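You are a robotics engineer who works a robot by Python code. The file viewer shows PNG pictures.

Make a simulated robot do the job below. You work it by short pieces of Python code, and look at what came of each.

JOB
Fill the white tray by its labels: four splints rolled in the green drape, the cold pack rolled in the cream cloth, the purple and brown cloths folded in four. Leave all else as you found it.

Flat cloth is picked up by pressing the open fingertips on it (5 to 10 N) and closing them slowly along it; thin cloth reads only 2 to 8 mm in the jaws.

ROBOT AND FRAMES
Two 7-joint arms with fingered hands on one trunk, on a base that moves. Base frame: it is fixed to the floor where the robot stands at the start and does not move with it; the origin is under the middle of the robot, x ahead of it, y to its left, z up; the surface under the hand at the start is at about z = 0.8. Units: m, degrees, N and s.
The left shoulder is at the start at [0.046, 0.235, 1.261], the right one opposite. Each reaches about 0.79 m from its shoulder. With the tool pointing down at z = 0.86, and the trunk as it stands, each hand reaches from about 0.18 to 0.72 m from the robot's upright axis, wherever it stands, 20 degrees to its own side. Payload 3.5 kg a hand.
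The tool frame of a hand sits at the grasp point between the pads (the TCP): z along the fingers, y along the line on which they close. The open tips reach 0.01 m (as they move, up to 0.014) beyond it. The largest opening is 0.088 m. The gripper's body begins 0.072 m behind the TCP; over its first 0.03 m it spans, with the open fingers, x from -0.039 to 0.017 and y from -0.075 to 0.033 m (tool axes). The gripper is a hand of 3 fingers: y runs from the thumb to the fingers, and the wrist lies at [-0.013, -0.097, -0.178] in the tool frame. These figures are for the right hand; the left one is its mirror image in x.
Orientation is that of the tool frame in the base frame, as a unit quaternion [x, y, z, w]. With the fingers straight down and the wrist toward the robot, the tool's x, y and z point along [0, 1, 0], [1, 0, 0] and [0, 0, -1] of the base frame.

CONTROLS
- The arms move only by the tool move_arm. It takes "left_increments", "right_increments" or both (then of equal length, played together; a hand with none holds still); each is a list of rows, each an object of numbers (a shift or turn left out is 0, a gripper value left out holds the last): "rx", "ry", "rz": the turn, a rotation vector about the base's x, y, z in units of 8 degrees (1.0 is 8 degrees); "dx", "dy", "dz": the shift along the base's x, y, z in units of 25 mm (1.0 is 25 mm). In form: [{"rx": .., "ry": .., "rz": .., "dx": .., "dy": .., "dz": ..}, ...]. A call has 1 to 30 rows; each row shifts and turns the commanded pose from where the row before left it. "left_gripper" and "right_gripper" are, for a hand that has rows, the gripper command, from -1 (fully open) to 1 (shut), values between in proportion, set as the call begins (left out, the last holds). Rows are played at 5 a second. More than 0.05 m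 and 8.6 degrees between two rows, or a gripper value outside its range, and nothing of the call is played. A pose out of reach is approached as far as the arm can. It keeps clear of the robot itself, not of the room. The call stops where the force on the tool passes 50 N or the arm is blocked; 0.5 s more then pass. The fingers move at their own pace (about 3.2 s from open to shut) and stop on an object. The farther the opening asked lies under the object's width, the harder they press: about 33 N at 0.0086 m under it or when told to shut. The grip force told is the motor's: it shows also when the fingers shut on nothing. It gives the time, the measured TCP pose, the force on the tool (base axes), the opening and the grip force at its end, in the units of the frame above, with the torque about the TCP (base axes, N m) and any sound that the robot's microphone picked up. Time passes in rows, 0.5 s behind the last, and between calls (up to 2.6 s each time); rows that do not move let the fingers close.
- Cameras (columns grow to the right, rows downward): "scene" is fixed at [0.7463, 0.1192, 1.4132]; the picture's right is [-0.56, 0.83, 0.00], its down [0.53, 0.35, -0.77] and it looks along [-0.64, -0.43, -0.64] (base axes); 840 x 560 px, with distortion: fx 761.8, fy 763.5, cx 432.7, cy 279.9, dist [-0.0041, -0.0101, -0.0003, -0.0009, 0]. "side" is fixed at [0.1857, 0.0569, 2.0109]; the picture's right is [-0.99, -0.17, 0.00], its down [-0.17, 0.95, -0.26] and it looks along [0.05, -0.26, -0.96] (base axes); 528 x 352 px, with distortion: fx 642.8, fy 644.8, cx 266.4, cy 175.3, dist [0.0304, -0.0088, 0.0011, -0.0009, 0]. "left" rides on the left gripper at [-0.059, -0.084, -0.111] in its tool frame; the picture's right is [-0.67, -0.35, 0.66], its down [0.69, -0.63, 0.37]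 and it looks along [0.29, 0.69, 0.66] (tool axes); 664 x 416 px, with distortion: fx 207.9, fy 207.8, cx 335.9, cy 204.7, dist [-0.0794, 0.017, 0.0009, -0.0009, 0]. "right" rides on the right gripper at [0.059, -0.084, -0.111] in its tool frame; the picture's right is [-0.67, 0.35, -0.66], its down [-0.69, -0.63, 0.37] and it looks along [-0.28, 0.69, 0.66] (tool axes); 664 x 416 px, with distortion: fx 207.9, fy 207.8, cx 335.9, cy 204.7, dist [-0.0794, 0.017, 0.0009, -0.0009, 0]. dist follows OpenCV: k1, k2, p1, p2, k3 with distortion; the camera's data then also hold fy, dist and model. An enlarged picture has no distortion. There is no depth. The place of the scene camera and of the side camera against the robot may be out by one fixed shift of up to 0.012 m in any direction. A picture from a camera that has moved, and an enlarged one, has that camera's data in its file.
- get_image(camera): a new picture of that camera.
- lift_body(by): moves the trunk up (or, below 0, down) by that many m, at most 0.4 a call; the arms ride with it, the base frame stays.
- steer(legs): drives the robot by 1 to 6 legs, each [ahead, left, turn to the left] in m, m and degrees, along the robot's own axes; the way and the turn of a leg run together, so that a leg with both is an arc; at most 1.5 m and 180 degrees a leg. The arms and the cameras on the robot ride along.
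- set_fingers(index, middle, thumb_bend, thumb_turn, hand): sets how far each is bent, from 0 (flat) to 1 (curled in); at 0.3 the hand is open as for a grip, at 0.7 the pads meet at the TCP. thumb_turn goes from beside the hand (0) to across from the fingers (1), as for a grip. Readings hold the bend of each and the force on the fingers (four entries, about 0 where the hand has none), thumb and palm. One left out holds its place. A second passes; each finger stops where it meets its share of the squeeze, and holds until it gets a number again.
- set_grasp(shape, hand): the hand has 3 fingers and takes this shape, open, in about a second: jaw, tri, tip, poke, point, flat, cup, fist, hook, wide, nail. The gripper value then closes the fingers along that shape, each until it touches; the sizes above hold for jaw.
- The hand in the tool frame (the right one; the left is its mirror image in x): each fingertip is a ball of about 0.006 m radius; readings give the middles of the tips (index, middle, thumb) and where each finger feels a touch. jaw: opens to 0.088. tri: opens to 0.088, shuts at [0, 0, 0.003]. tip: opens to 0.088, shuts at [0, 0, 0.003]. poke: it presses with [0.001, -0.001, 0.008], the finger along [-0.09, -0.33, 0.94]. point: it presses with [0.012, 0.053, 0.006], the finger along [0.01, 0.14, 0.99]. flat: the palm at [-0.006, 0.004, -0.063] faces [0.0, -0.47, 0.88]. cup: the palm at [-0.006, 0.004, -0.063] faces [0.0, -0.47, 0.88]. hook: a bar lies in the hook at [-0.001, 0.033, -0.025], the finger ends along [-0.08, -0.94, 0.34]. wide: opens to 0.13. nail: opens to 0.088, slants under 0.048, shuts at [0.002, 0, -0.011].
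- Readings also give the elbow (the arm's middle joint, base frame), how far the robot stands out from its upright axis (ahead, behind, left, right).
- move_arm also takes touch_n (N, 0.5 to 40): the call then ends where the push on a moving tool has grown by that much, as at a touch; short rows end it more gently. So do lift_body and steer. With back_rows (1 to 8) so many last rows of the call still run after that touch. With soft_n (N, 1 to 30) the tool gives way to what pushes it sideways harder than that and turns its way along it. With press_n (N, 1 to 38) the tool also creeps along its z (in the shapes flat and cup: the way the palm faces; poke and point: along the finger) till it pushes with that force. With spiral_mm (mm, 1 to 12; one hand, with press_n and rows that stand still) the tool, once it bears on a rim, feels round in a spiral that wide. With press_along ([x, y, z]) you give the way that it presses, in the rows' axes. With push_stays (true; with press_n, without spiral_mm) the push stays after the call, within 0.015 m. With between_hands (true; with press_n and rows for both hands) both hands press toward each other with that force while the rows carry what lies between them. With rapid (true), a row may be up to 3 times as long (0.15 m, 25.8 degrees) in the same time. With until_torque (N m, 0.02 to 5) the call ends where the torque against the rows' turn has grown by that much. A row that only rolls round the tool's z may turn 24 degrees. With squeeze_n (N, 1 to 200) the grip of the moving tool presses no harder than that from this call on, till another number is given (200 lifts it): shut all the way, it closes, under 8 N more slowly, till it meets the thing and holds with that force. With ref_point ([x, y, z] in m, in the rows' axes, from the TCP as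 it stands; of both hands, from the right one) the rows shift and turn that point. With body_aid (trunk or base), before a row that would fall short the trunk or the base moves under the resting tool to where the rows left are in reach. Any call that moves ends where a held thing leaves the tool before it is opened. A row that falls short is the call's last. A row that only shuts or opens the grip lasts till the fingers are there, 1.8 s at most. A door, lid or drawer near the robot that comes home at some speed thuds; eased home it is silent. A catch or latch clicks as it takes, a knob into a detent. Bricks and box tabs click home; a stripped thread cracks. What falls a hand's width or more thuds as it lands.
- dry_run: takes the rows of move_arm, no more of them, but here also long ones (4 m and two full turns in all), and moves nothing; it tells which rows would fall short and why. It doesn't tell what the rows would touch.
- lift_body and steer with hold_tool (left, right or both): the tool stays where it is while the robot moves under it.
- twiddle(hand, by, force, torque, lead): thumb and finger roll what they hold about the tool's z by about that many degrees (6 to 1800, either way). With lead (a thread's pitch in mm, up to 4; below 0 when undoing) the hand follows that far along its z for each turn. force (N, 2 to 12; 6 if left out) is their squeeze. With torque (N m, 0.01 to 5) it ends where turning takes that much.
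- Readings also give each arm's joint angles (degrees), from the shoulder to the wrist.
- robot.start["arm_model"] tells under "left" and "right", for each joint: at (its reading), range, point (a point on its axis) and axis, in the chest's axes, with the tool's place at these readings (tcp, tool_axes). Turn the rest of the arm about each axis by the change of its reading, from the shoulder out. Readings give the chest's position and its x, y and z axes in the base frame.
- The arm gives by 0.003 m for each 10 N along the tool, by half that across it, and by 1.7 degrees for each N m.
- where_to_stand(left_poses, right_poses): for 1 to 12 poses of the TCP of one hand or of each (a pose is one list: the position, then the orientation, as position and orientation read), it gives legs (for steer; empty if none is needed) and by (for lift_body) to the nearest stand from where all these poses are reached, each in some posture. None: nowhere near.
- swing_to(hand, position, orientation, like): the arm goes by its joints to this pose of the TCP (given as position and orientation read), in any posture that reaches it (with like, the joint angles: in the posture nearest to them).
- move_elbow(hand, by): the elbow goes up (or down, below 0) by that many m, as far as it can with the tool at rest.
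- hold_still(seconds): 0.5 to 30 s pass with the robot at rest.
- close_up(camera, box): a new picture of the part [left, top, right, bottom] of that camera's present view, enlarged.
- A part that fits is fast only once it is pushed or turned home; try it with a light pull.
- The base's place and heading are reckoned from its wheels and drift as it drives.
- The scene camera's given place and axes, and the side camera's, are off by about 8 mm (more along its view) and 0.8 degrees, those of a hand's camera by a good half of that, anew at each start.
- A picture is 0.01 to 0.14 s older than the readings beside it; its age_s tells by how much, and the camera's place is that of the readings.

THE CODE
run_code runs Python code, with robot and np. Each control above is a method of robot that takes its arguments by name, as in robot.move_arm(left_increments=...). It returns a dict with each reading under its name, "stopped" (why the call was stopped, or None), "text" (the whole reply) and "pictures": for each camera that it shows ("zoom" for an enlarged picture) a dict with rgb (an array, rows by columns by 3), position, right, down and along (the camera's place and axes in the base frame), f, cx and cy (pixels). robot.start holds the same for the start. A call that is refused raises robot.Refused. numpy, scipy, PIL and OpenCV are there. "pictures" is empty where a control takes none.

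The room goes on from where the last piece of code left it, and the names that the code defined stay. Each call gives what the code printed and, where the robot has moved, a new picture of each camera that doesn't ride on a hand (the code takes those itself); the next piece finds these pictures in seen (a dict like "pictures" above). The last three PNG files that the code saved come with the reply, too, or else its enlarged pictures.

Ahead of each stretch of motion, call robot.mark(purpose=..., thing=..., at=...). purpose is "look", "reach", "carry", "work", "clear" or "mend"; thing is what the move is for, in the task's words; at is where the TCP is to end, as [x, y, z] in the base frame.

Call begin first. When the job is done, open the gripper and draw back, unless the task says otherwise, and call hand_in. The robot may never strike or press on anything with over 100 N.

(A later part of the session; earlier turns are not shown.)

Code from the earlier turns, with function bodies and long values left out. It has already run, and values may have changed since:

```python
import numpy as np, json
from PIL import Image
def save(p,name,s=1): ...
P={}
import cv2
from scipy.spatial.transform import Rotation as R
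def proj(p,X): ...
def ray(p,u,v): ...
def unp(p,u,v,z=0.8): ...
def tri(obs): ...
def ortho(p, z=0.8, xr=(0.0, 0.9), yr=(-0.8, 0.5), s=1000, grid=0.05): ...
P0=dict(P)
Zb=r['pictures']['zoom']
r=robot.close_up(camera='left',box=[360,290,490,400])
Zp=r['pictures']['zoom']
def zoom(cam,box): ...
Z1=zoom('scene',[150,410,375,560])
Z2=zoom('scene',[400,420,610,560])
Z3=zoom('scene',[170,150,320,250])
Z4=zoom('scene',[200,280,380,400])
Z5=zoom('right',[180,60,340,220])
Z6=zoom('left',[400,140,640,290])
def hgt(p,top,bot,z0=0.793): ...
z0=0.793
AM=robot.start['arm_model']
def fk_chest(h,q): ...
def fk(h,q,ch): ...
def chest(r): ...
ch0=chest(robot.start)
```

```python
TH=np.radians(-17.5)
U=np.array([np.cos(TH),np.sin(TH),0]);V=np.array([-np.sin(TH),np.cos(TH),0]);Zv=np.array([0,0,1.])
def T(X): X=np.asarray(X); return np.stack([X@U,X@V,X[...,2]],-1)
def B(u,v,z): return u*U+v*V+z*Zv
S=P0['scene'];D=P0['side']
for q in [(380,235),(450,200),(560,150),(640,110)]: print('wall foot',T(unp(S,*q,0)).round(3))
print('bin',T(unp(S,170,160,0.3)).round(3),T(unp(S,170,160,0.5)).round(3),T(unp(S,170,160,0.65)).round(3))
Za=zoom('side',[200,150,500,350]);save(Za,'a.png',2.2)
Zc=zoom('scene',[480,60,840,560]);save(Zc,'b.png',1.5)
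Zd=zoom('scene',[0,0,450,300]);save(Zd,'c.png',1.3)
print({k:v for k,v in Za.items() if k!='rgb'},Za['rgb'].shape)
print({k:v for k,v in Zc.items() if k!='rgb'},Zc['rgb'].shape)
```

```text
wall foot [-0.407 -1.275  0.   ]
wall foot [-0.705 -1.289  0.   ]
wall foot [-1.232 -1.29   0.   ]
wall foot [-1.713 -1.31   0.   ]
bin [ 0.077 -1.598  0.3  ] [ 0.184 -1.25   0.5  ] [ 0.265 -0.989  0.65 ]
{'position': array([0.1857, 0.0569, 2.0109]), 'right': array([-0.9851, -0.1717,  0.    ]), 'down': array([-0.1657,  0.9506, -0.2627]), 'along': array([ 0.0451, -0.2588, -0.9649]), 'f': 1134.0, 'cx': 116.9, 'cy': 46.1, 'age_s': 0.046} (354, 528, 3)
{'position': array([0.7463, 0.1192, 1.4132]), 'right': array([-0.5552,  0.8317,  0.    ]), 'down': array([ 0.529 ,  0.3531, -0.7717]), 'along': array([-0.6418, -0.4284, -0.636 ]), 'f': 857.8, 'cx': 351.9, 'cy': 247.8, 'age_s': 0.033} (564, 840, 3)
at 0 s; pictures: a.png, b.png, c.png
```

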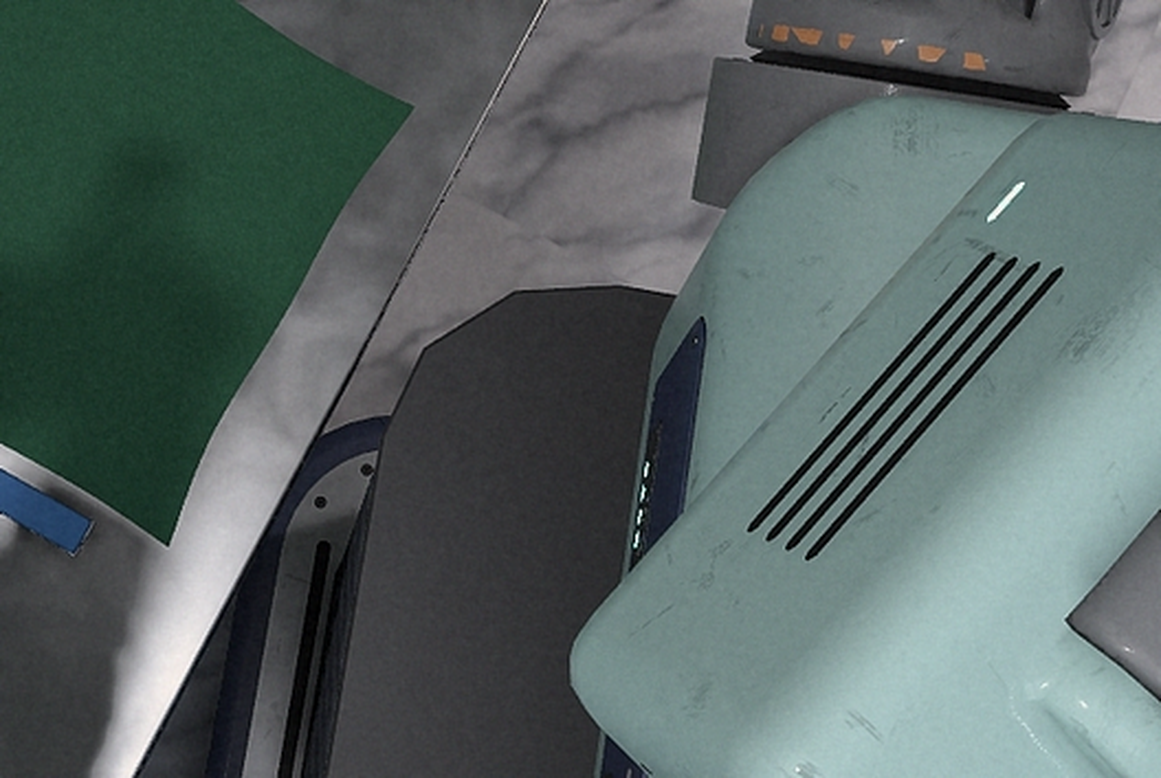

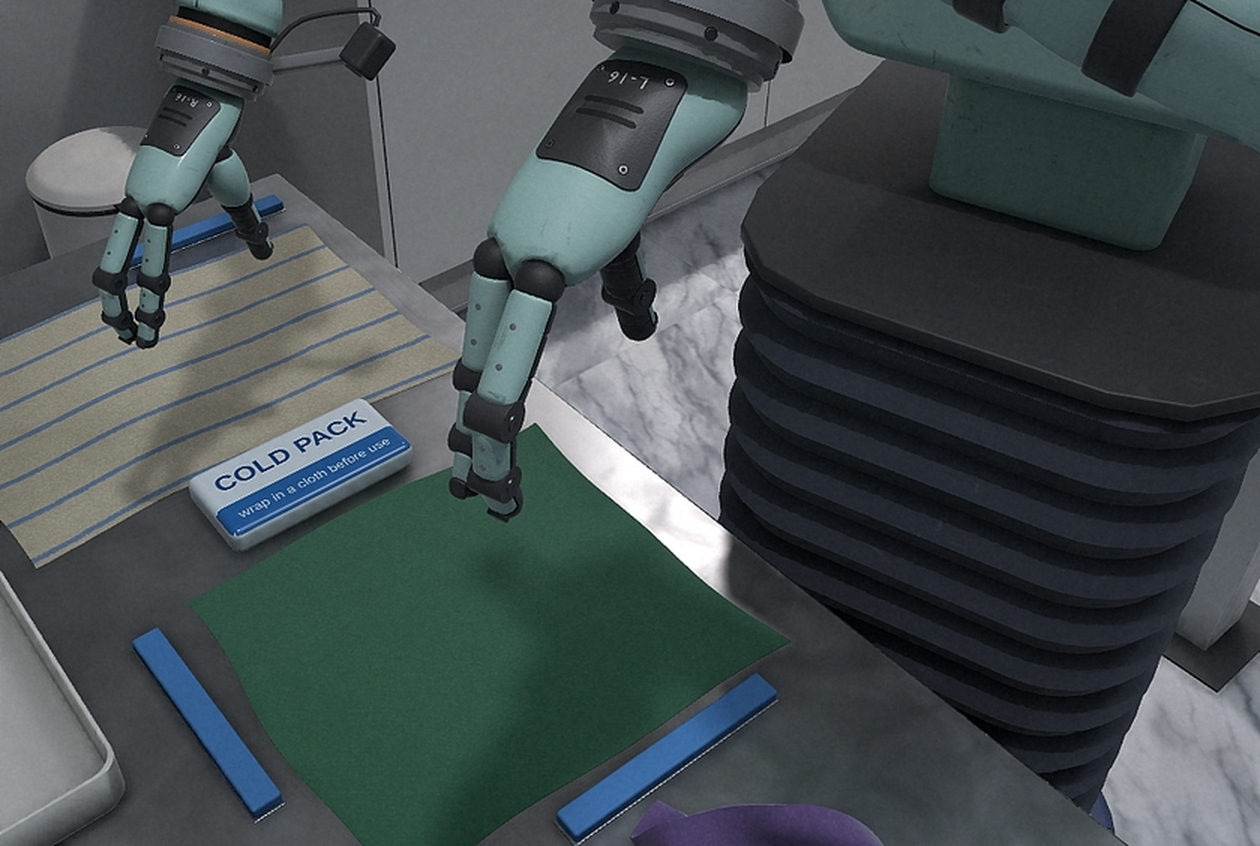

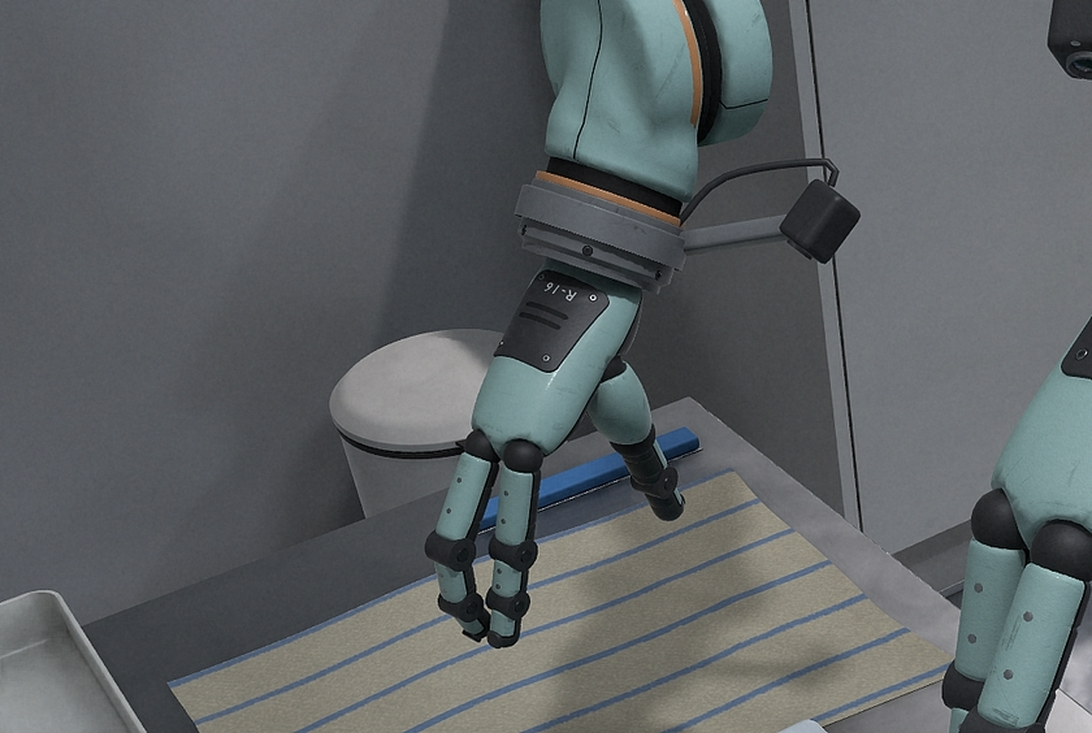

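```python
for z in [0.1,0.2,0.3]: print('base',z,unp(Za,215/2.2,770/2.2,z).round(3),unp(Za,385/2.2,415/2.2,z).round(3))
print('col top corner',tri([(Za,424/2.2,347/2.2),(Zc,745/1.5,258/1.5)]),tri([(Za,517/2.2,292/2.2),(Zc,742/1.5,222/1.5)]))
last=robot.start
def pose(h,r=None):
    r=r or last
    return np.array(r[h+'_position']),R.from_quat(r[h+'_orientation'])
ims=[]
for h,box in [('left',[290,170,420,330]),('right',[260,170,390,330])]:
    Zq=zoom(h,box); p,Rq=pose(h); im=cv2.resize(Zq['rgb'],None,fx=2,fy=2,interpolation=cv2.INTER_CUBIC)
    im=np.clip(255*(im/255.)**0.6,0,255).astype(np.uint8)
    for t in last[h+'_fingertips']:
        X=p+Rq.apply(t); uv=proj(Zq,X); rad=Zq['f']*0.006/((X-Zq['position'])@Zq['along'])
        cv2.circle(im,(int(uv[0]*2+.5),int(uv[1]*2+.5)),int(rad*2),(255,0,0),1)
    ims.append(im)
Image.fromarray(ims[0]).save('a.png');Image.fromarray(ims[1]).save('b.png')
ims=[]
for cam,h,box in [('scene','left',[370,200,540,390]),('scene','right',[160,170,310,280]),('side','right',[180,30,280,100]),('side','left',[20,190,80,240])]:
    Zq=zoom(cam,box); p,Rq=pose(h); im=Zq['rgb'].copy()
    im=np.clip(255*(im/255.)**0.7,0,255).astype(np.uint8)
    for t in last[h+'_fingertips']:
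        X=p+Rq.apply(t); uv=proj(Zq,X); rad=Zq['f']*0.006/((X-Zq['position'])@Zq['along'])
        cv2.circle(im,(int(uv[0]+.5),int(uv[1]+.5)),int(rad),(255,0,0),1)
        print(cam,h,uv.round(1))
    ims.append((Zq,im))
FT0=ims
Image.fromarray(np.vstack([np.hstack([ims[0][1],ims[1][1]]),np.pad(np.hstack([ims[2][1],ims[3][1]]),((0,0),(0,1680-1056),(0,0)))])).save('c.png')
```

```text
base 0.1 [0.218 0.055 0.1  ] [ 0.136 -0.227  0.1  ]
base 0.2 [0.216 0.055 0.2  ] [ 0.138 -0.212  0.2  ]
base 0.3 [0.214 0.055 0.3  ] [ 0.141 -0.197  0.3  ]
col top corner (array([ 0.14679835, -0.12642963,  0.97800406]), array([0.0009, 0.0009])) (array([ 0.11051125, -0.15156086,  0.97672195]), array([0.0059, 0.0059]))
scene left [212.6 399.3]
scene left [272.9 437.8]
scene left [516.6 130.6]
scene right [218.9 408.7]
scene right [159.4 392.3]
scene right [570.8 142.4]
side right [ 70.8 202.7]
side right [ 74.5 165.8]
side right [359.  230.6]
side left [263.2 198.4]
side left [237.8 269.1]
side left [746.4 309.5]
at 0 s; pictures: a.png, b.png, c.png
```

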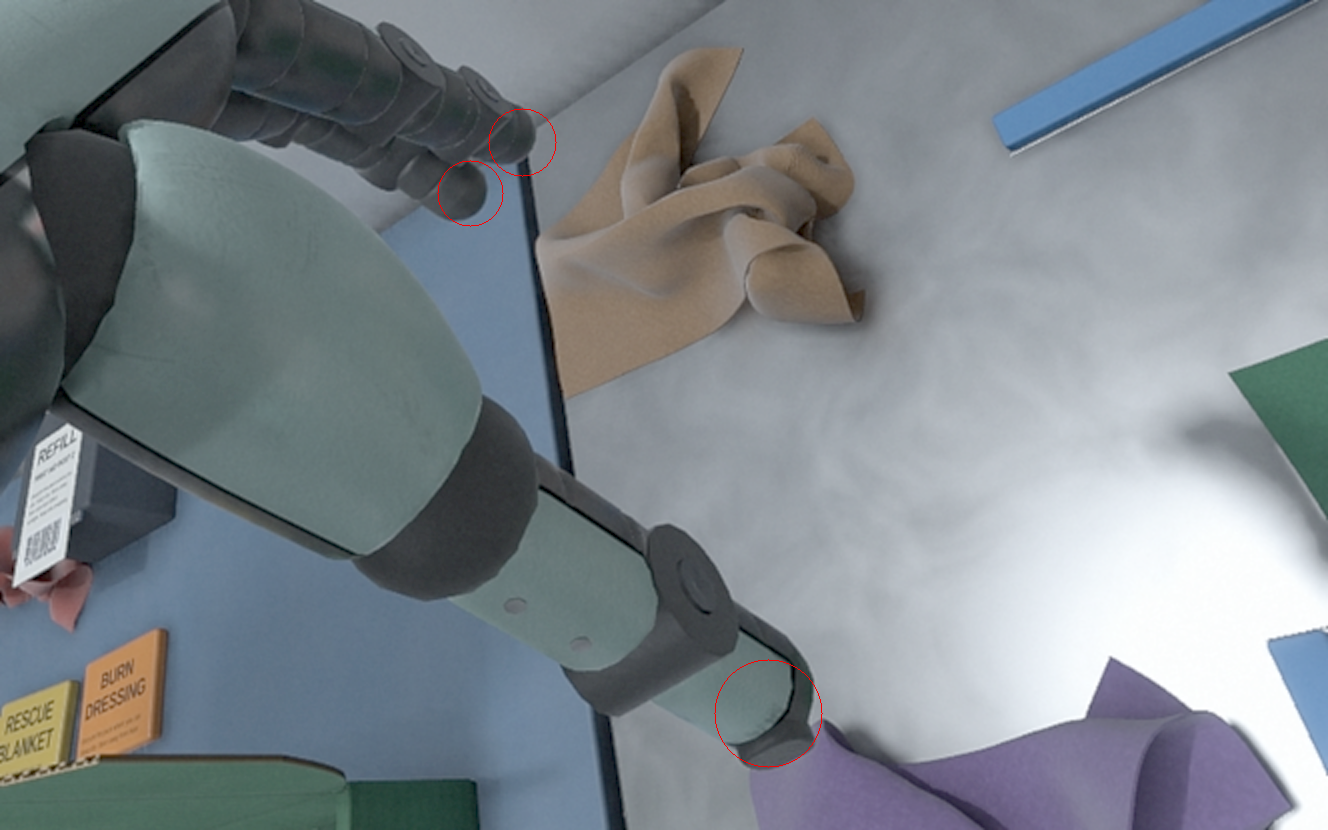

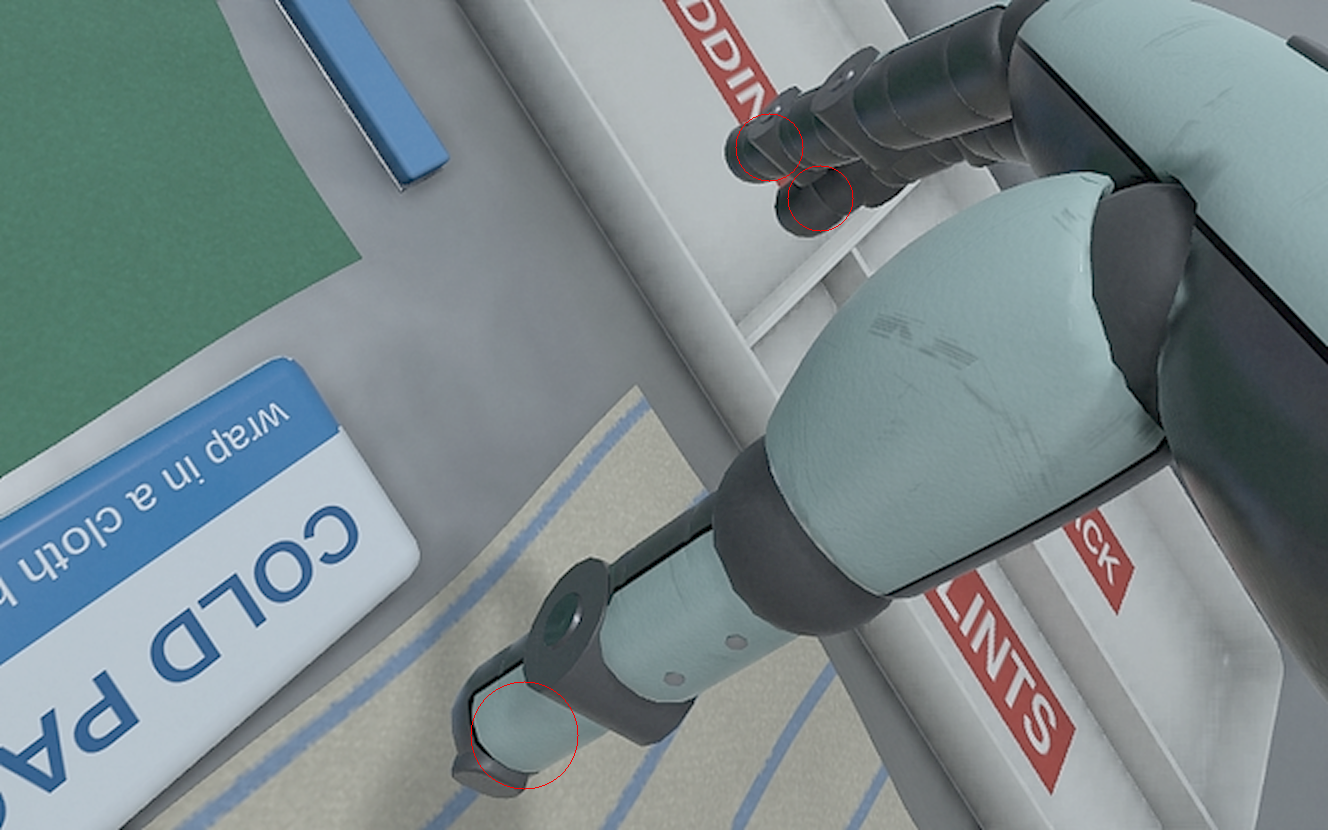

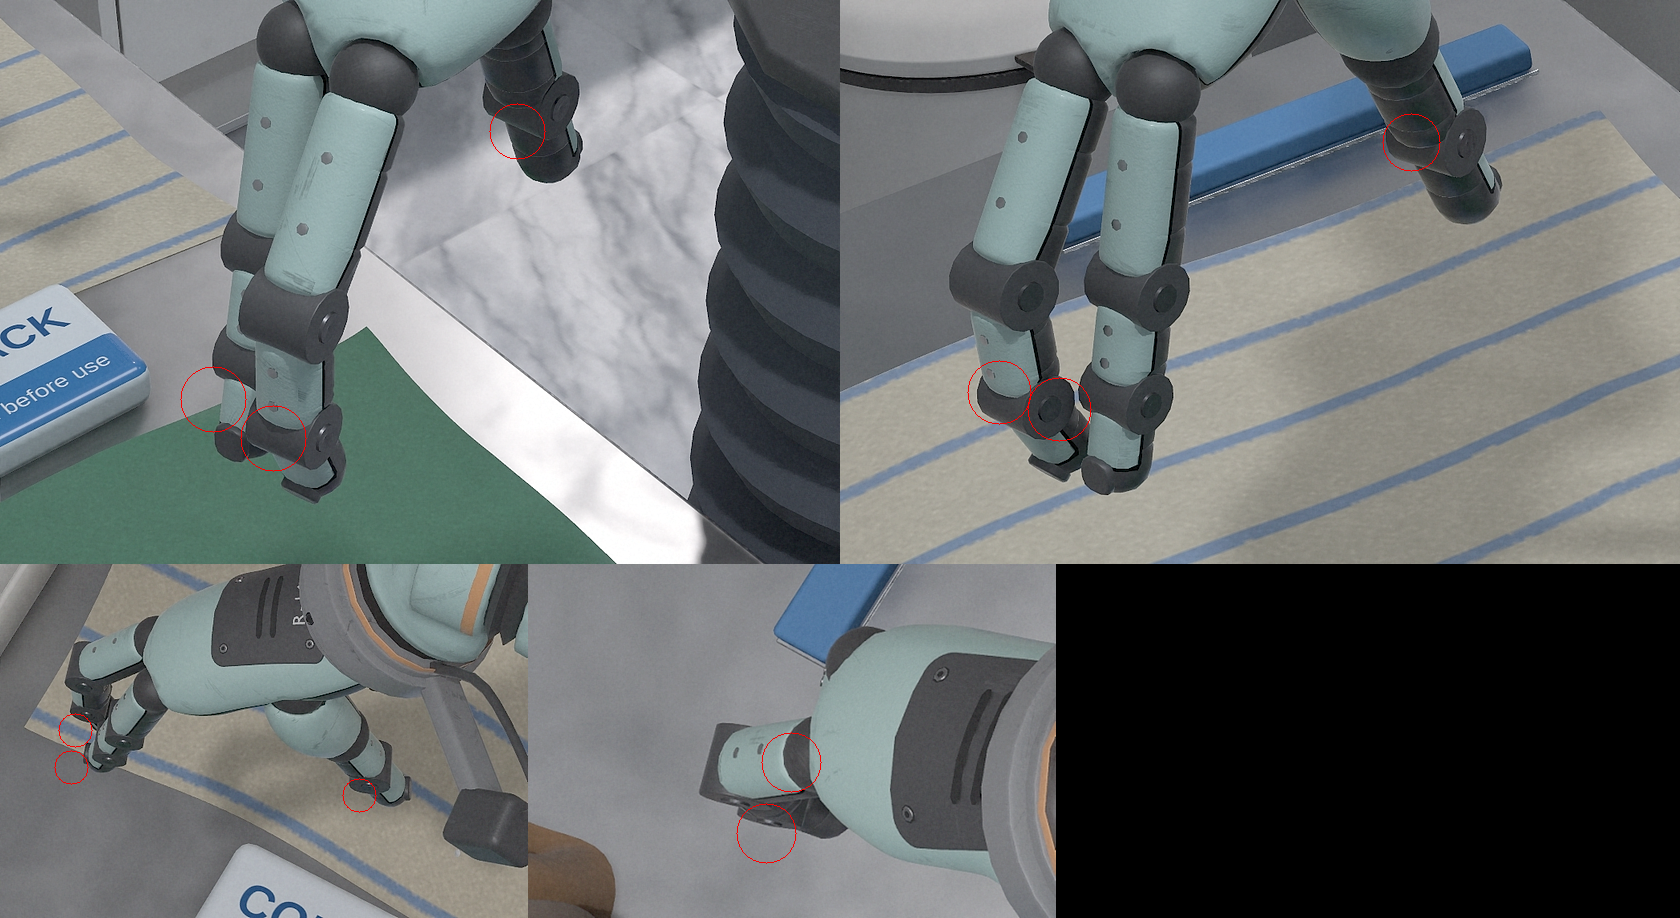

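```python
from scipy.optimize import least_squares
CAL={c:np.zeros(6) for c in ['scene','side','left','right']}
def cor(p,cam,c=None):
    c=CAL[cam] if c is None else c
    M=np.stack([p['right'],p['down'],p['along']],1); Uu,_,Vt=np.linalg.svd(M);M=Uu@Vt
    M2=M@R.from_rotvec(c[3:]).as_matrix()
    q=dict(p);q['position']=p['position']+M@c[:3];q['right'],q['down'],q['along']=M2.T
    return q
OBS=[] # (cam,pic,name,u,v)
HG={} # name -> height above table
def ob(cam,p,name,u,v,s=1,h=0):
    OBS.append((cam,p,name,(u+.5)/s-.5,(v+.5)/s-.5));HG[name]=h
L0=P0['left'];R0=P0['right']
ZL=zoom('left',[290,170,420,330]);ZR=zoom('right',[260,170,390,330])
ob('scene',Z1,'G1',304,28);ob('side',D,'G1',472,280,2.5);ob('left',L0,'G1',1291,352,2);ob('right',ZR,'G1',361,258,2)
ob('left',Z6,'G2',250,1038-622.5,1.5);ob('right',Z5,'G2',213,108,1.5)
ob('scene',Zc,'G3',535,423,1.5);ob('side',Za,'G3',414,106,2.2)
ob('scene',Z2,'G4',751,81);ob('side',Za,'G4',168,546,2.2)
ob('scene',Zc,'C1',35,568,1.5);ob('side',FT0[2][0],'C1',24,163);ob('right',ZR,'C1',636,386,2)
ob('scene',Z3,'C3',738,235);ob('side',D,'C3',961,100,2.5)
ob('scene',Zd,'C2',167,683,1.3);ob('right',R0,'C2',778,707,2)
# splint plate corners
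ob('left',Z6,'B1',430,925-622.5,1.5,.001);ob('right',Z5,'B1',376,291,1.5,.001);ob('scene',Z1,'B1',520,472,1,.001)
ob('left',Z6,'B2',893,742-622.5,1.5,.001);ob('right',ZR,'B2',401,191,2,.001)
ob('left',ZL,'A1',1012,155,2,.001);ob('right',Z5,'A1',431,70,1.5,.001);ob('side',FT0[3][0],'A1',296,100,1,.001) if False else None
ob('left',Z6,'A2',358,743-622.5,1.5,.001);ob('right',Z5,'A2',584,309,1.5,.001)
# padding label corners
ob('left',L0,'P1',984,241,2,.003);ob('right',Z5,'P1',749,362,1.5,.003);ob('side',D,'P1',179,234,2.5,.003)
ob('left',L0,'P2',1003,259,2,.003);ob('right',Z5,'P2',711,373,1.5,.003);ob('side',D,'P2',217,256,2.5,.003)
ob('left',L0,'P3',1181,157,2,.003);ob('side',D,'P3',314,104,2.5,.003);ob('scene',S,'P3',26,464,1,.003)
FIX=[] # cam,pic,X,u,v,sigma(m)
def tipsW(h,r):
    p,Rq=pose(h,r); return p+Rq.apply(r[h+'_fingertips'])
tl=tipsW('left',robot.start);tr=tipsW('right',robot.start)
for X,q,sg in zip(tl,[(505,135),(457,190),(764,712)],[.001,.001,.0015]): FIX.append(('left',ZL,X,q[0]/2-.25,q[1]/2-.25,sg))
for X,q,sg in zip(tr,[(756,151),(807,206),(507,735)],[.001,.001,.0015]): FIX.append(('right',ZR,X,q[0]/2-.25,q[1]/2-.25,sg))
for X,q in zip(tl,[(245,430),(315,465),(550,153)]): FIX.append(('scene',FT0[0][0],X,*q,.0015))
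for X,q in zip(tr,[(275,462),(220,450),(627,193)]): FIX.append(('scene',FT0[1][0],X,*q,.0015))
FIX.append(('side',FT0[2][0],tr[2],391,225,.002));FIX.append(('side',FT0[2][0],tr[0],101,191,.003))
ZT=0.793;ZPRI=(0.795,0.02)
def BA(verbose=True):
    global ZT,FEAT
    names=sorted(set(o[2] for o in OBS));cams=list(CAL)
    x0=np.concatenate([CAL[c] for c in cams]+[[ZT]]+[next(unp(cor(o[1],o[0]),o[3],o[4],ZT)[:2] for o in OBS if o[2]==n) for n in names])
    def res(x):
        out=[];cal={c:x[6*i:6*i+6] for i,c in enumerate(cams)};z=x[24]
        for cam,p,n,u,v in OBS:
            i=names.index(n);X=np.array([x[25+2*i],x[26+2*i],z+HG[n]]);q=cor(p,cam,cal[cam]);d=(X-q['position'])@q['along']
            sg=np.hypot(0.8,0.0005*q['f']/d)
            out+=list((proj(q,X)-[u,v])/sg)
        for cam,p,X,u,v,sg in FIX:
            q=cor(p,cam,cal[cam]);d=(X-q['position'])@q['along'];out+=list((proj(q,X)-[u,v])*d/q['f']/sg)
        for c in cams:
            k=1 if c in('scene','side') else .3
            out+=list(cal[c][:3]/(0.01*k))+list(cal[c][3:]/np.radians(.6 if k==1 else .35))
        out.append((z-ZPRI[0])/ZPRI[1])
        return np.array(out)
    s=least_squares(res,x0,loss='soft_l1',x_scale=0.01)
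    for i,c in enumerate(cams): CAL[c]=s.x[6*i:6*i+6]
    ZT=s.x[24];FEAT={n:np.array([s.x[25+2*i],s.x[26+2*i],ZT+HG[n]]) for i,n in enumerate(names)}
    if verbose:
        for c in cams: print(c,(CAL[c][:3]*1000).round(1),np.degrees(CAL[c][3:]).round(2))
        print('ZT',ZT);r=res(s.x)
        for i,o in enumerate(OBS):
            if np.hypot(*r[2*i:2*i+2])>2: print('bad',o[0],o[2],r[2*i:2*i+2].round(1))
        print(r[2*len(OBS):2*len(OBS)+2*len(FIX)].round(1))
        for n in names: print(n,T(FEAT[n]).round(4))
BA()
def orthoT(p,z=None,ur=(0.15,0.9),vr=(-0.7,0.45),s=1000,grid=0.05,gam=0.8):
    z=ZT if z is None else z
    us=ur[1]-np.arange(int(round((ur[1]-ur[0])*s)))/s; vs=vr[1]-np.arange(int(round((vr[1]-vr[0])*s)))/s
    Vv,Uu=np.meshgrid(vs,us)
    uv=proj(p,Uu[...,None]*U+Vv[...,None]*V+z*Zv)
    uv=np.nan_to_num(uv,nan=-10).astype(np.float32)
    im=cv2.remap(p['rgb'],uv[...,0],uv[...,1],cv2.INTER_CUBIC)
    im=np.ascontiguousarray(np.clip(255*(im/255.)**gam,0,255).astype(np.uint8))
    if grid:
        ov=im.copy()
        for x in np.arange(np.ceil(ur[0]/grid)*grid,ur[1],grid):
            r=int(round((ur[1]-x)*s)); cv2.line(ov,(0,r),(im.shape[1],r),(255,255,0),1)
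            for I in (im,ov): cv2.putText(I,'%.2f'%x,(2,r-2),0,0.4,(255,255,0),1)
        for y in np.arange(np.ceil(vr[0]/grid)*grid,vr[1],grid):
            c=int(round((vr[1]-y)*s)); cv2.line(ov,(c,0),(c,im.shape[0]),(255,255,0),1)
            for I in (im,ov): cv2.putText(I,'%.2f'%y,(c+2,12),0,0.35,(255,255,0),1)
        im=cv2.addWeighted(ov,0.25,im,0.75,0)
    return im
for c in ['scene','side','left']: Image.fromarray(orthoT(cor(P0[c],c),s=1200)).save('o_%s.png'%c)
```

```text
scene [ 0.  -5.5  2.6] [ 0.04 -0.9   0.67]
side [-5.6 -1.8 -2.4] [-0.24 -0.17 -0.53]
left [0.  2.2 0.4] [0.41 0.78 0.6 ]
right [ 2.6 -0.9 -3.4] [ 0.05 -0.14  0.09]
ZT 0.8002729240947934
[ 0.5  0.5 -0.2  0.  -0.3 -0.8  0.1  0.6 -0.  -0.3  0.3 -0.4  0.5  0.5
 -0.5  0.9  0.3  0.4  0.6 -0.8  0.1 -1.3  0.1 -1.4 -0.2 -0.4  0.2  0.1]
A1 [0.6466 0.0651 0.8013]
A2 [ 0.6465 -0.0823  0.8013]
B1 [ 0.5435 -0.0565  0.8013]
B2 [ 0.5439 -0.2054  0.8013]
C1 [ 0.5819 -0.3061  0.8003]
C2 [ 0.5777 -0.5586  0.8003]
C3 [ 0.2371 -0.5451  0.8003]
G1 [ 0.519  -0.2177  0.8003]
G2 [0.5254 0.0329 0.8003]
G3 [ 0.2479 -0.2103  0.8003]
G4 [0.253  0.04   0.8003]
P1 [ 0.7446 -0.1401  0.8033]
P2 [ 0.7074 -0.1389  0.8033]
P3 [ 0.7068 -0.2895  0.8033]
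at 0 s; pictures: o_scene.png, o_side.png, o_left.png
```

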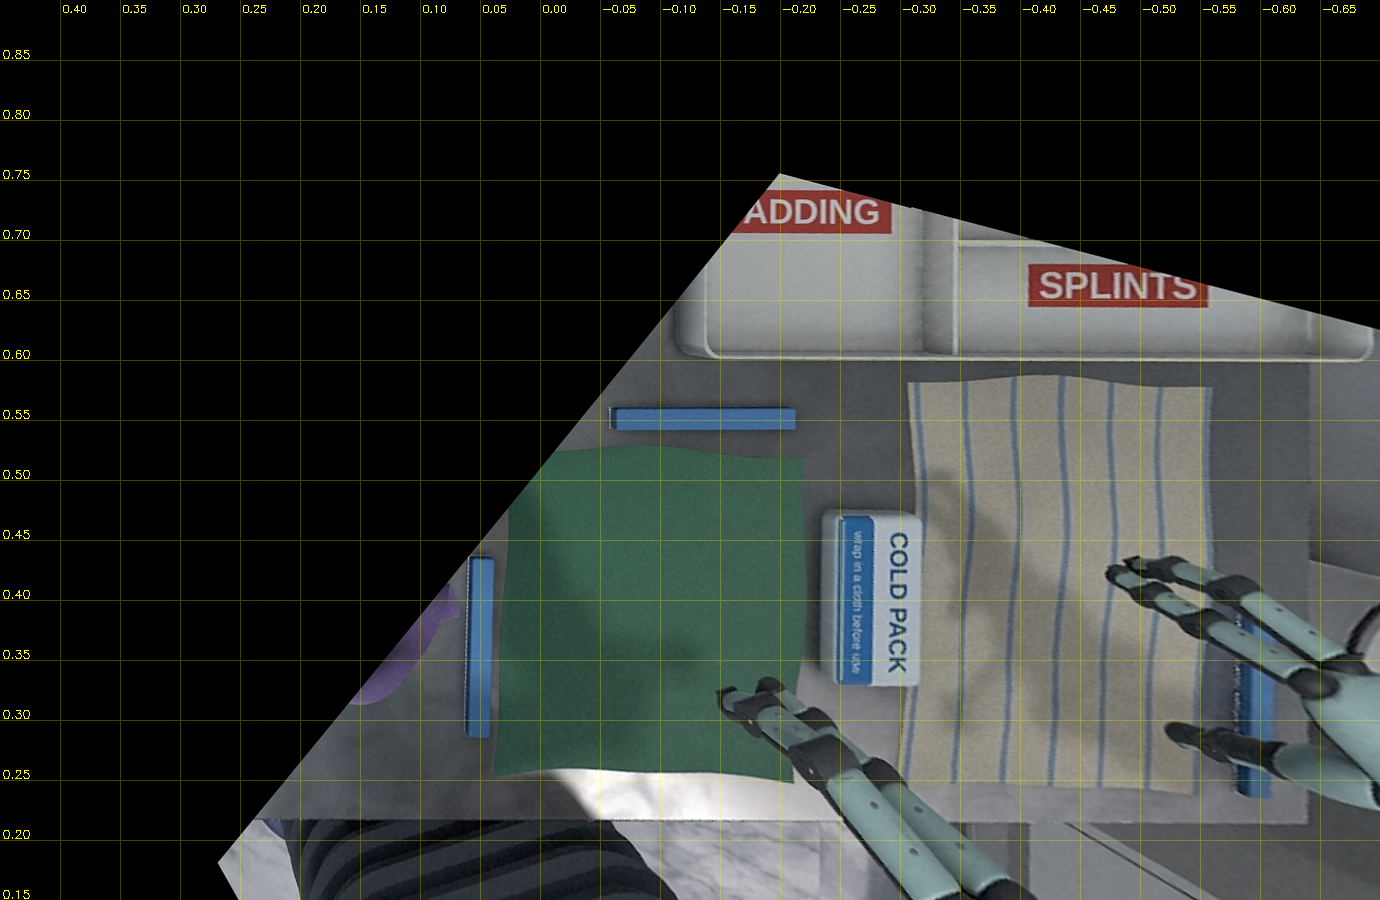

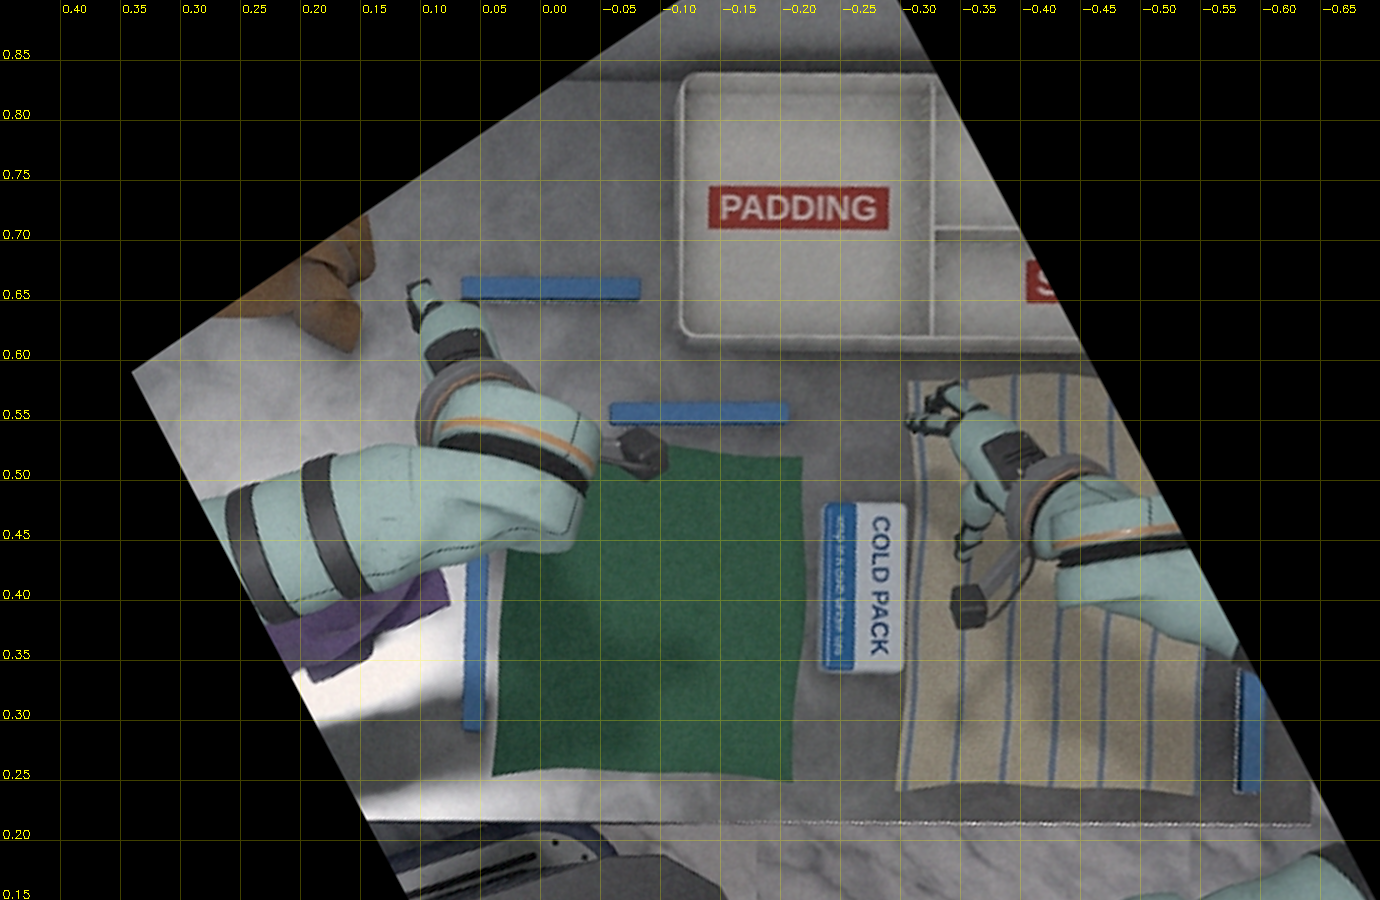

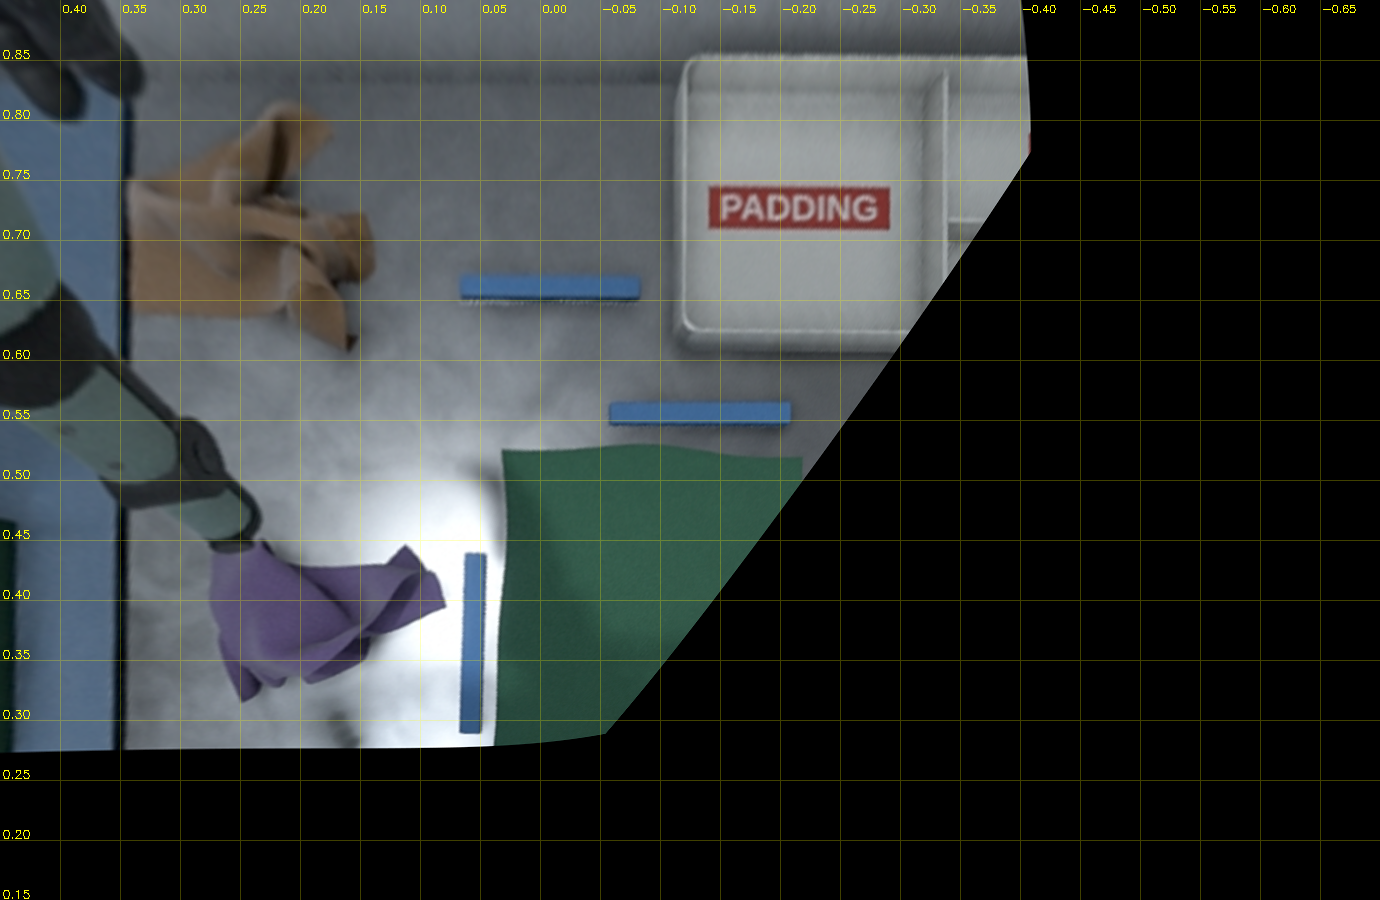

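```python
from scipy.spatial.transform import Slerp
RB=R.from_matrix(np.stack([V,U,-Zv],1))
def O(yaw=0,pitch=0,roll=0):
    return R.from_rotvec(Zv*np.radians(yaw))*R.from_rotvec(-V*np.radians(pitch))*R.from_rotvec(U*np.radians(roll))*RB
OFF=np.zeros(3) # reckoned minus true place, after drives
def W(u,v,h,yaw=0,pitch=0,roll=0): return (B(u,v,ZT+h)+OFF,O(yaw,pitch,roll))
def Tt(X): return T(np.asarray(X)-OFF)-np.array([0,0,ZT])
CMD={h:pose(h,robot.start) for h in('left','right')}
def G(op): return float(np.clip(1-op/0.044,-1,1))
def dense(start,wps,blend=0.03,n=40):
    ps=[start]+list(wps)
    pos=np.array([p[0] for p in ps]);rots=R.concatenate([p[1] for p in ps])
    seg=np.array([max(np.linalg.norm(pos[i+1]-pos[i]),(rots[i+1]*rots[i].inv()).magnitude()*0.3,1e-5) for i in range(len(ps)-1)])
    s=np.concatenate([[0],np.cumsum(seg)]);sl=Slerp(s,rots)
    def lin(t):
        t=np.clip(t,0,s[-1]);return np.stack([np.interp(t,s,pos[:,k]) for k in range(3)],-1),sl(t)
    def f(t):
        p,r=lin(t)
        for i in range(1,len(ps)-1):
            b=min(blend,seg[i-1]*.5,seg[i]*.5)
            if b>1e-4 and abs(t-s[i])<b:
                a=(t-s[i]+b)/(2*b);p0,r0=lin(s[i]-b);p2,r2=lin(s[i]+b)
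                p=(1-a)**2*p0+2*a*(1-a)*pos[i]+a*a*p2
                v0=(r0*rots[i].inv()).as_rotvec();v2=(r2*rots[i].inv()).as_rotvec()
                r=R.from_rotvec((1-a)**2*v0+a*a*v2)*rots[i]
        return p,r
    return f,s[-1]
def prof(n,e=2.0):
    w=np.minimum(np.minimum((np.arange(n)+.7)/e,(n-np.arange(n)-.3)/e),1);return np.cumsum(w)/w.sum()
def rows_from(start,ps):
    out=[];p0,r0=start
    for p,r in ps:
        d=(p-p0)/0.025;w=np.degrees((r*r0.inv()).as_rotvec())/8
        out.append(dict(dx=float(d[0]),dy=float(d[1]),dz=float(d[2]),rx=float(w[0]),ry=float(w[1]),rz=float(w[2])));p0,r0=p,r
    return out
def plan(wp,step=0.035,blend=0.03,n=None,start=None):
    start=start or CMD
    F={h:dense(start[h],w,blend) for h,w in wp.items()}
    Lm=max(F[h][1] for h in F)
    if n is None:
        n=1
        while np.diff(np.r_[0,prof(n)]).max()*Lm>step: n+=1
    return {h:[F[h][0](t*F[h][1]) for t in prof(n)] for h in F}
def show(r):
    s='t=%.1f stopped=%s'%(r['time_s'],r['stopped'])
    for h in('left','right'):
        p,q=pose(h,r);e=(q*RB.inv()).as_matrix();M=np.stack([U,V,Zv],1);a=R.from_matrix(M.T@e@M).as_euler('ZYX',degrees=True)
        s+='\n %s uvh=%s ypr=%s F=%s op=%.4f gf=%.1f ff=%s q=%s'%(h[0],Tt(p).round(4),np.round([a[0],-a[1],a[2]],1),T(np.array(r[h+'_contact_force'])).round(1),r[h+'_opening'],r[h+'_grasp_force'],r[h+'_finger forces'],np.round(r[h+'_joint angles']).astype(int))
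    print(s)
def play(PL,lg=None,rg=None,hold=0,quiet=False,**kw):
    global last
    PL={h:list(v)+[v[-1]]*hold for h,v in PL.items()}
    n=len(next(iter(PL.values())));k=int(np.ceil(n/30));m=int(np.ceil(n/k))
    for i in range(0,n,m):
        a={h+'_increments':rows_from(CMD[h],PL[h][i:i+m]) for h in PL}
        if lg is not None:a['left_gripper']=lg
        if rg is not None:a['right_gripper']=rg
        r=robot.move_arm(**a,**kw);last=r
        for h in PL:
            tgt=PL[h][i:i+m][-1];me=pose(h,r)
            CMD[h]=me
        if r['stopped']: break
    if not quiet: show(r)
    return r
def go(left=None,right=None,step=0.035,blend=0.03,n=None,**kw):
    wp={h:(w if isinstance(w,list) else [w]) for h,w in(('left',left),('right',right)) if w is not None}
    return play(plan(wp,step,blend,n),**kw)
def dry(left=None,right=None,raw=False):
    wp={h:(w if isinstance(w,list) else [w]) for h,w in(('left',left),('right',right)) if w is not None}
    r=robot.dry_run(**{h+'_increments':rows_from(CMD[h],w) for h,w in wp.items()});print(r['text']);return r
def mark(purpose,thing,w): robot.mark(purpose=purpose,thing=thing,at=[float(x) for x in (w[0] if isinstance(w,tuple) else w)])
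r=dry(right=[W(.6555,-.0086,.08),W(.6555,-.0086,.01),W(.6555,-.0086,.06),W(.428,-.09,.06),W(.428,-.09,.01),W(.428,-.09,.06),W(.5527,-.131,.06),W(.5527,-.131,.01),W(.42,-.09,.06),W(.314,-.589,.08,-90),W(.314,-.589,.01,-90),W(.42,-.09,.06)])
print(r.keys())
r=dry(left=[W(.363,.0565,.08,-90),W(.363,.0565,.01,-90),W(.363,.0565,.06,-90),W(.41,-.09,.06),W(.41,-.09,.01)])
r=dry(right=[W(.363,.0565,.08,90),W(.363,.0565,.01,90)])
```

```text
every row is in reach
right fingertips at the last pose, as now bent (base frame): [[0.42, -0.221, 0.86], [0.417, -0.235, 0.859], [0.325, -0.196, 0.861]]
dict_keys(['stopped', 'text', 'every row is in reach', 'right fingertips at the last pose, as now bent (base frame)', 'pictures'])
every row is in reach
left fingertips at the last pose, as now bent (base frame): [[0.408, -0.228, 0.81], [0.413, -0.214, 0.809], [0.315, -0.193, 0.811]]
every row is in reach
right fingertips at the last pose, as now bent (base frame): [[0.372, -0.006, 0.81], [0.385, -0.009, 0.809], [0.347, -0.102, 0.811]]
at 0 s; pictures: scene, side
```

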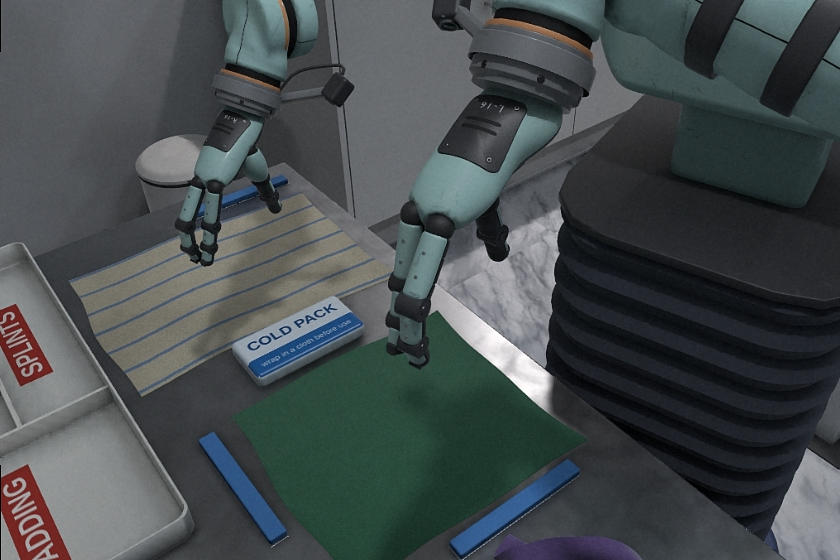

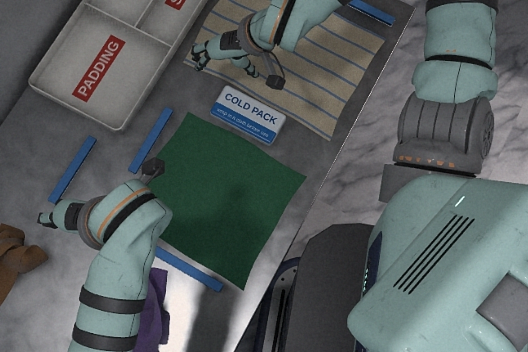

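```python
def pic(cam,box=None):
    p=robot.get_image(camera=cam)['pictures'][cam] if box is None else zoom(cam,box)
    return cor(p,cam)
def zoom_at(cam,X,half):
    p=pic(cam); uv=proj(p,X); H,Wd=p['rgb'].shape[:2]; d=(X-p['position'])@p['along']; hh=half*p['f']/d; hw=hh*Wd/H
    hh=min(hh,H/2);hw=min(hw,Wd/2)
    c=np.array([np.clip(uv[0],hw,Wd-hw),np.clip(uv[1],hh,H-hh)])
    return pic(cam,[max(c[0]-hw,0),max(c[1]-hh,0),min(c[0]+hw,Wd),min(c[1]+hh,H)])
def oT(p,uc,vc,hu,hv,h=0,s=3000,grid=0.01,gam=0.75):
    q=dict(p);q['position']=p['position']-(OFF if p.get('hand',True) else 0)
    return orthoT(q,ZT+h,(uc-hu,uc+hu),(vc-hv,vc+hv),s,grid,gam)
wl=W(.363,.0565,.055,-89);wr=W(.6555,-.0086,.055)
mark('reach','splint',wr)
go(left=[W(.40,.075,.16,-60),wl],right=[W(.60,-.12,.11,5),wr],lg=G(.034),rg=G(.034),blend=.06)
print(last['left_fingertips'],last['right_fingertips'])
pl=zoom_at('left',B(.363,.0565,ZT),.09);pr=zoom_at('right',B(.6555,-.0086,ZT),.09)
Image.fromarray(oT(pl,.363,.0565,.1,.07,.009,s=4000)).save('a.png');Image.fromarray(oT(pr,.6555,-.0086,.06,.11,.009,s=4000)).save('b.png')
```

```text
t=4.9 stopped=None
 l uvh=[0.3615 0.057  0.0569] ypr=[-88.7   0.   -0.3] F=[-1.3 -0.9  0.8] op=0.0319 gf=0.0 ff=[0.0, 0.0, 0.0, 0.0, 0.0, 0.0] q=[ 48  21 -61  88  96 -74 -25]
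 r uvh=[ 0.6538 -0.0079  0.0569] ypr=[0.  0.1 0.1] F=[-0.4  0.8  0.3] op=0.0340 gf=0.0 ff=[0.0, 0.0, 0.0, 0.0, 0.0, 0.0] q=[ 49  28 -44  64  41 -76  81]
[[-0.0048, 0.0231, 0.0034], [0.0088, 0.0231, 0.0028], [0.0001, -0.0225, 0.003]] [[0.005, 0.0233, 0.0033], [-0.0094, 0.0225, 0.0028], [-0.0004, -0.0234, 0.0026]]
at 5 s; pictures: scene, side, a.png, b.png
```

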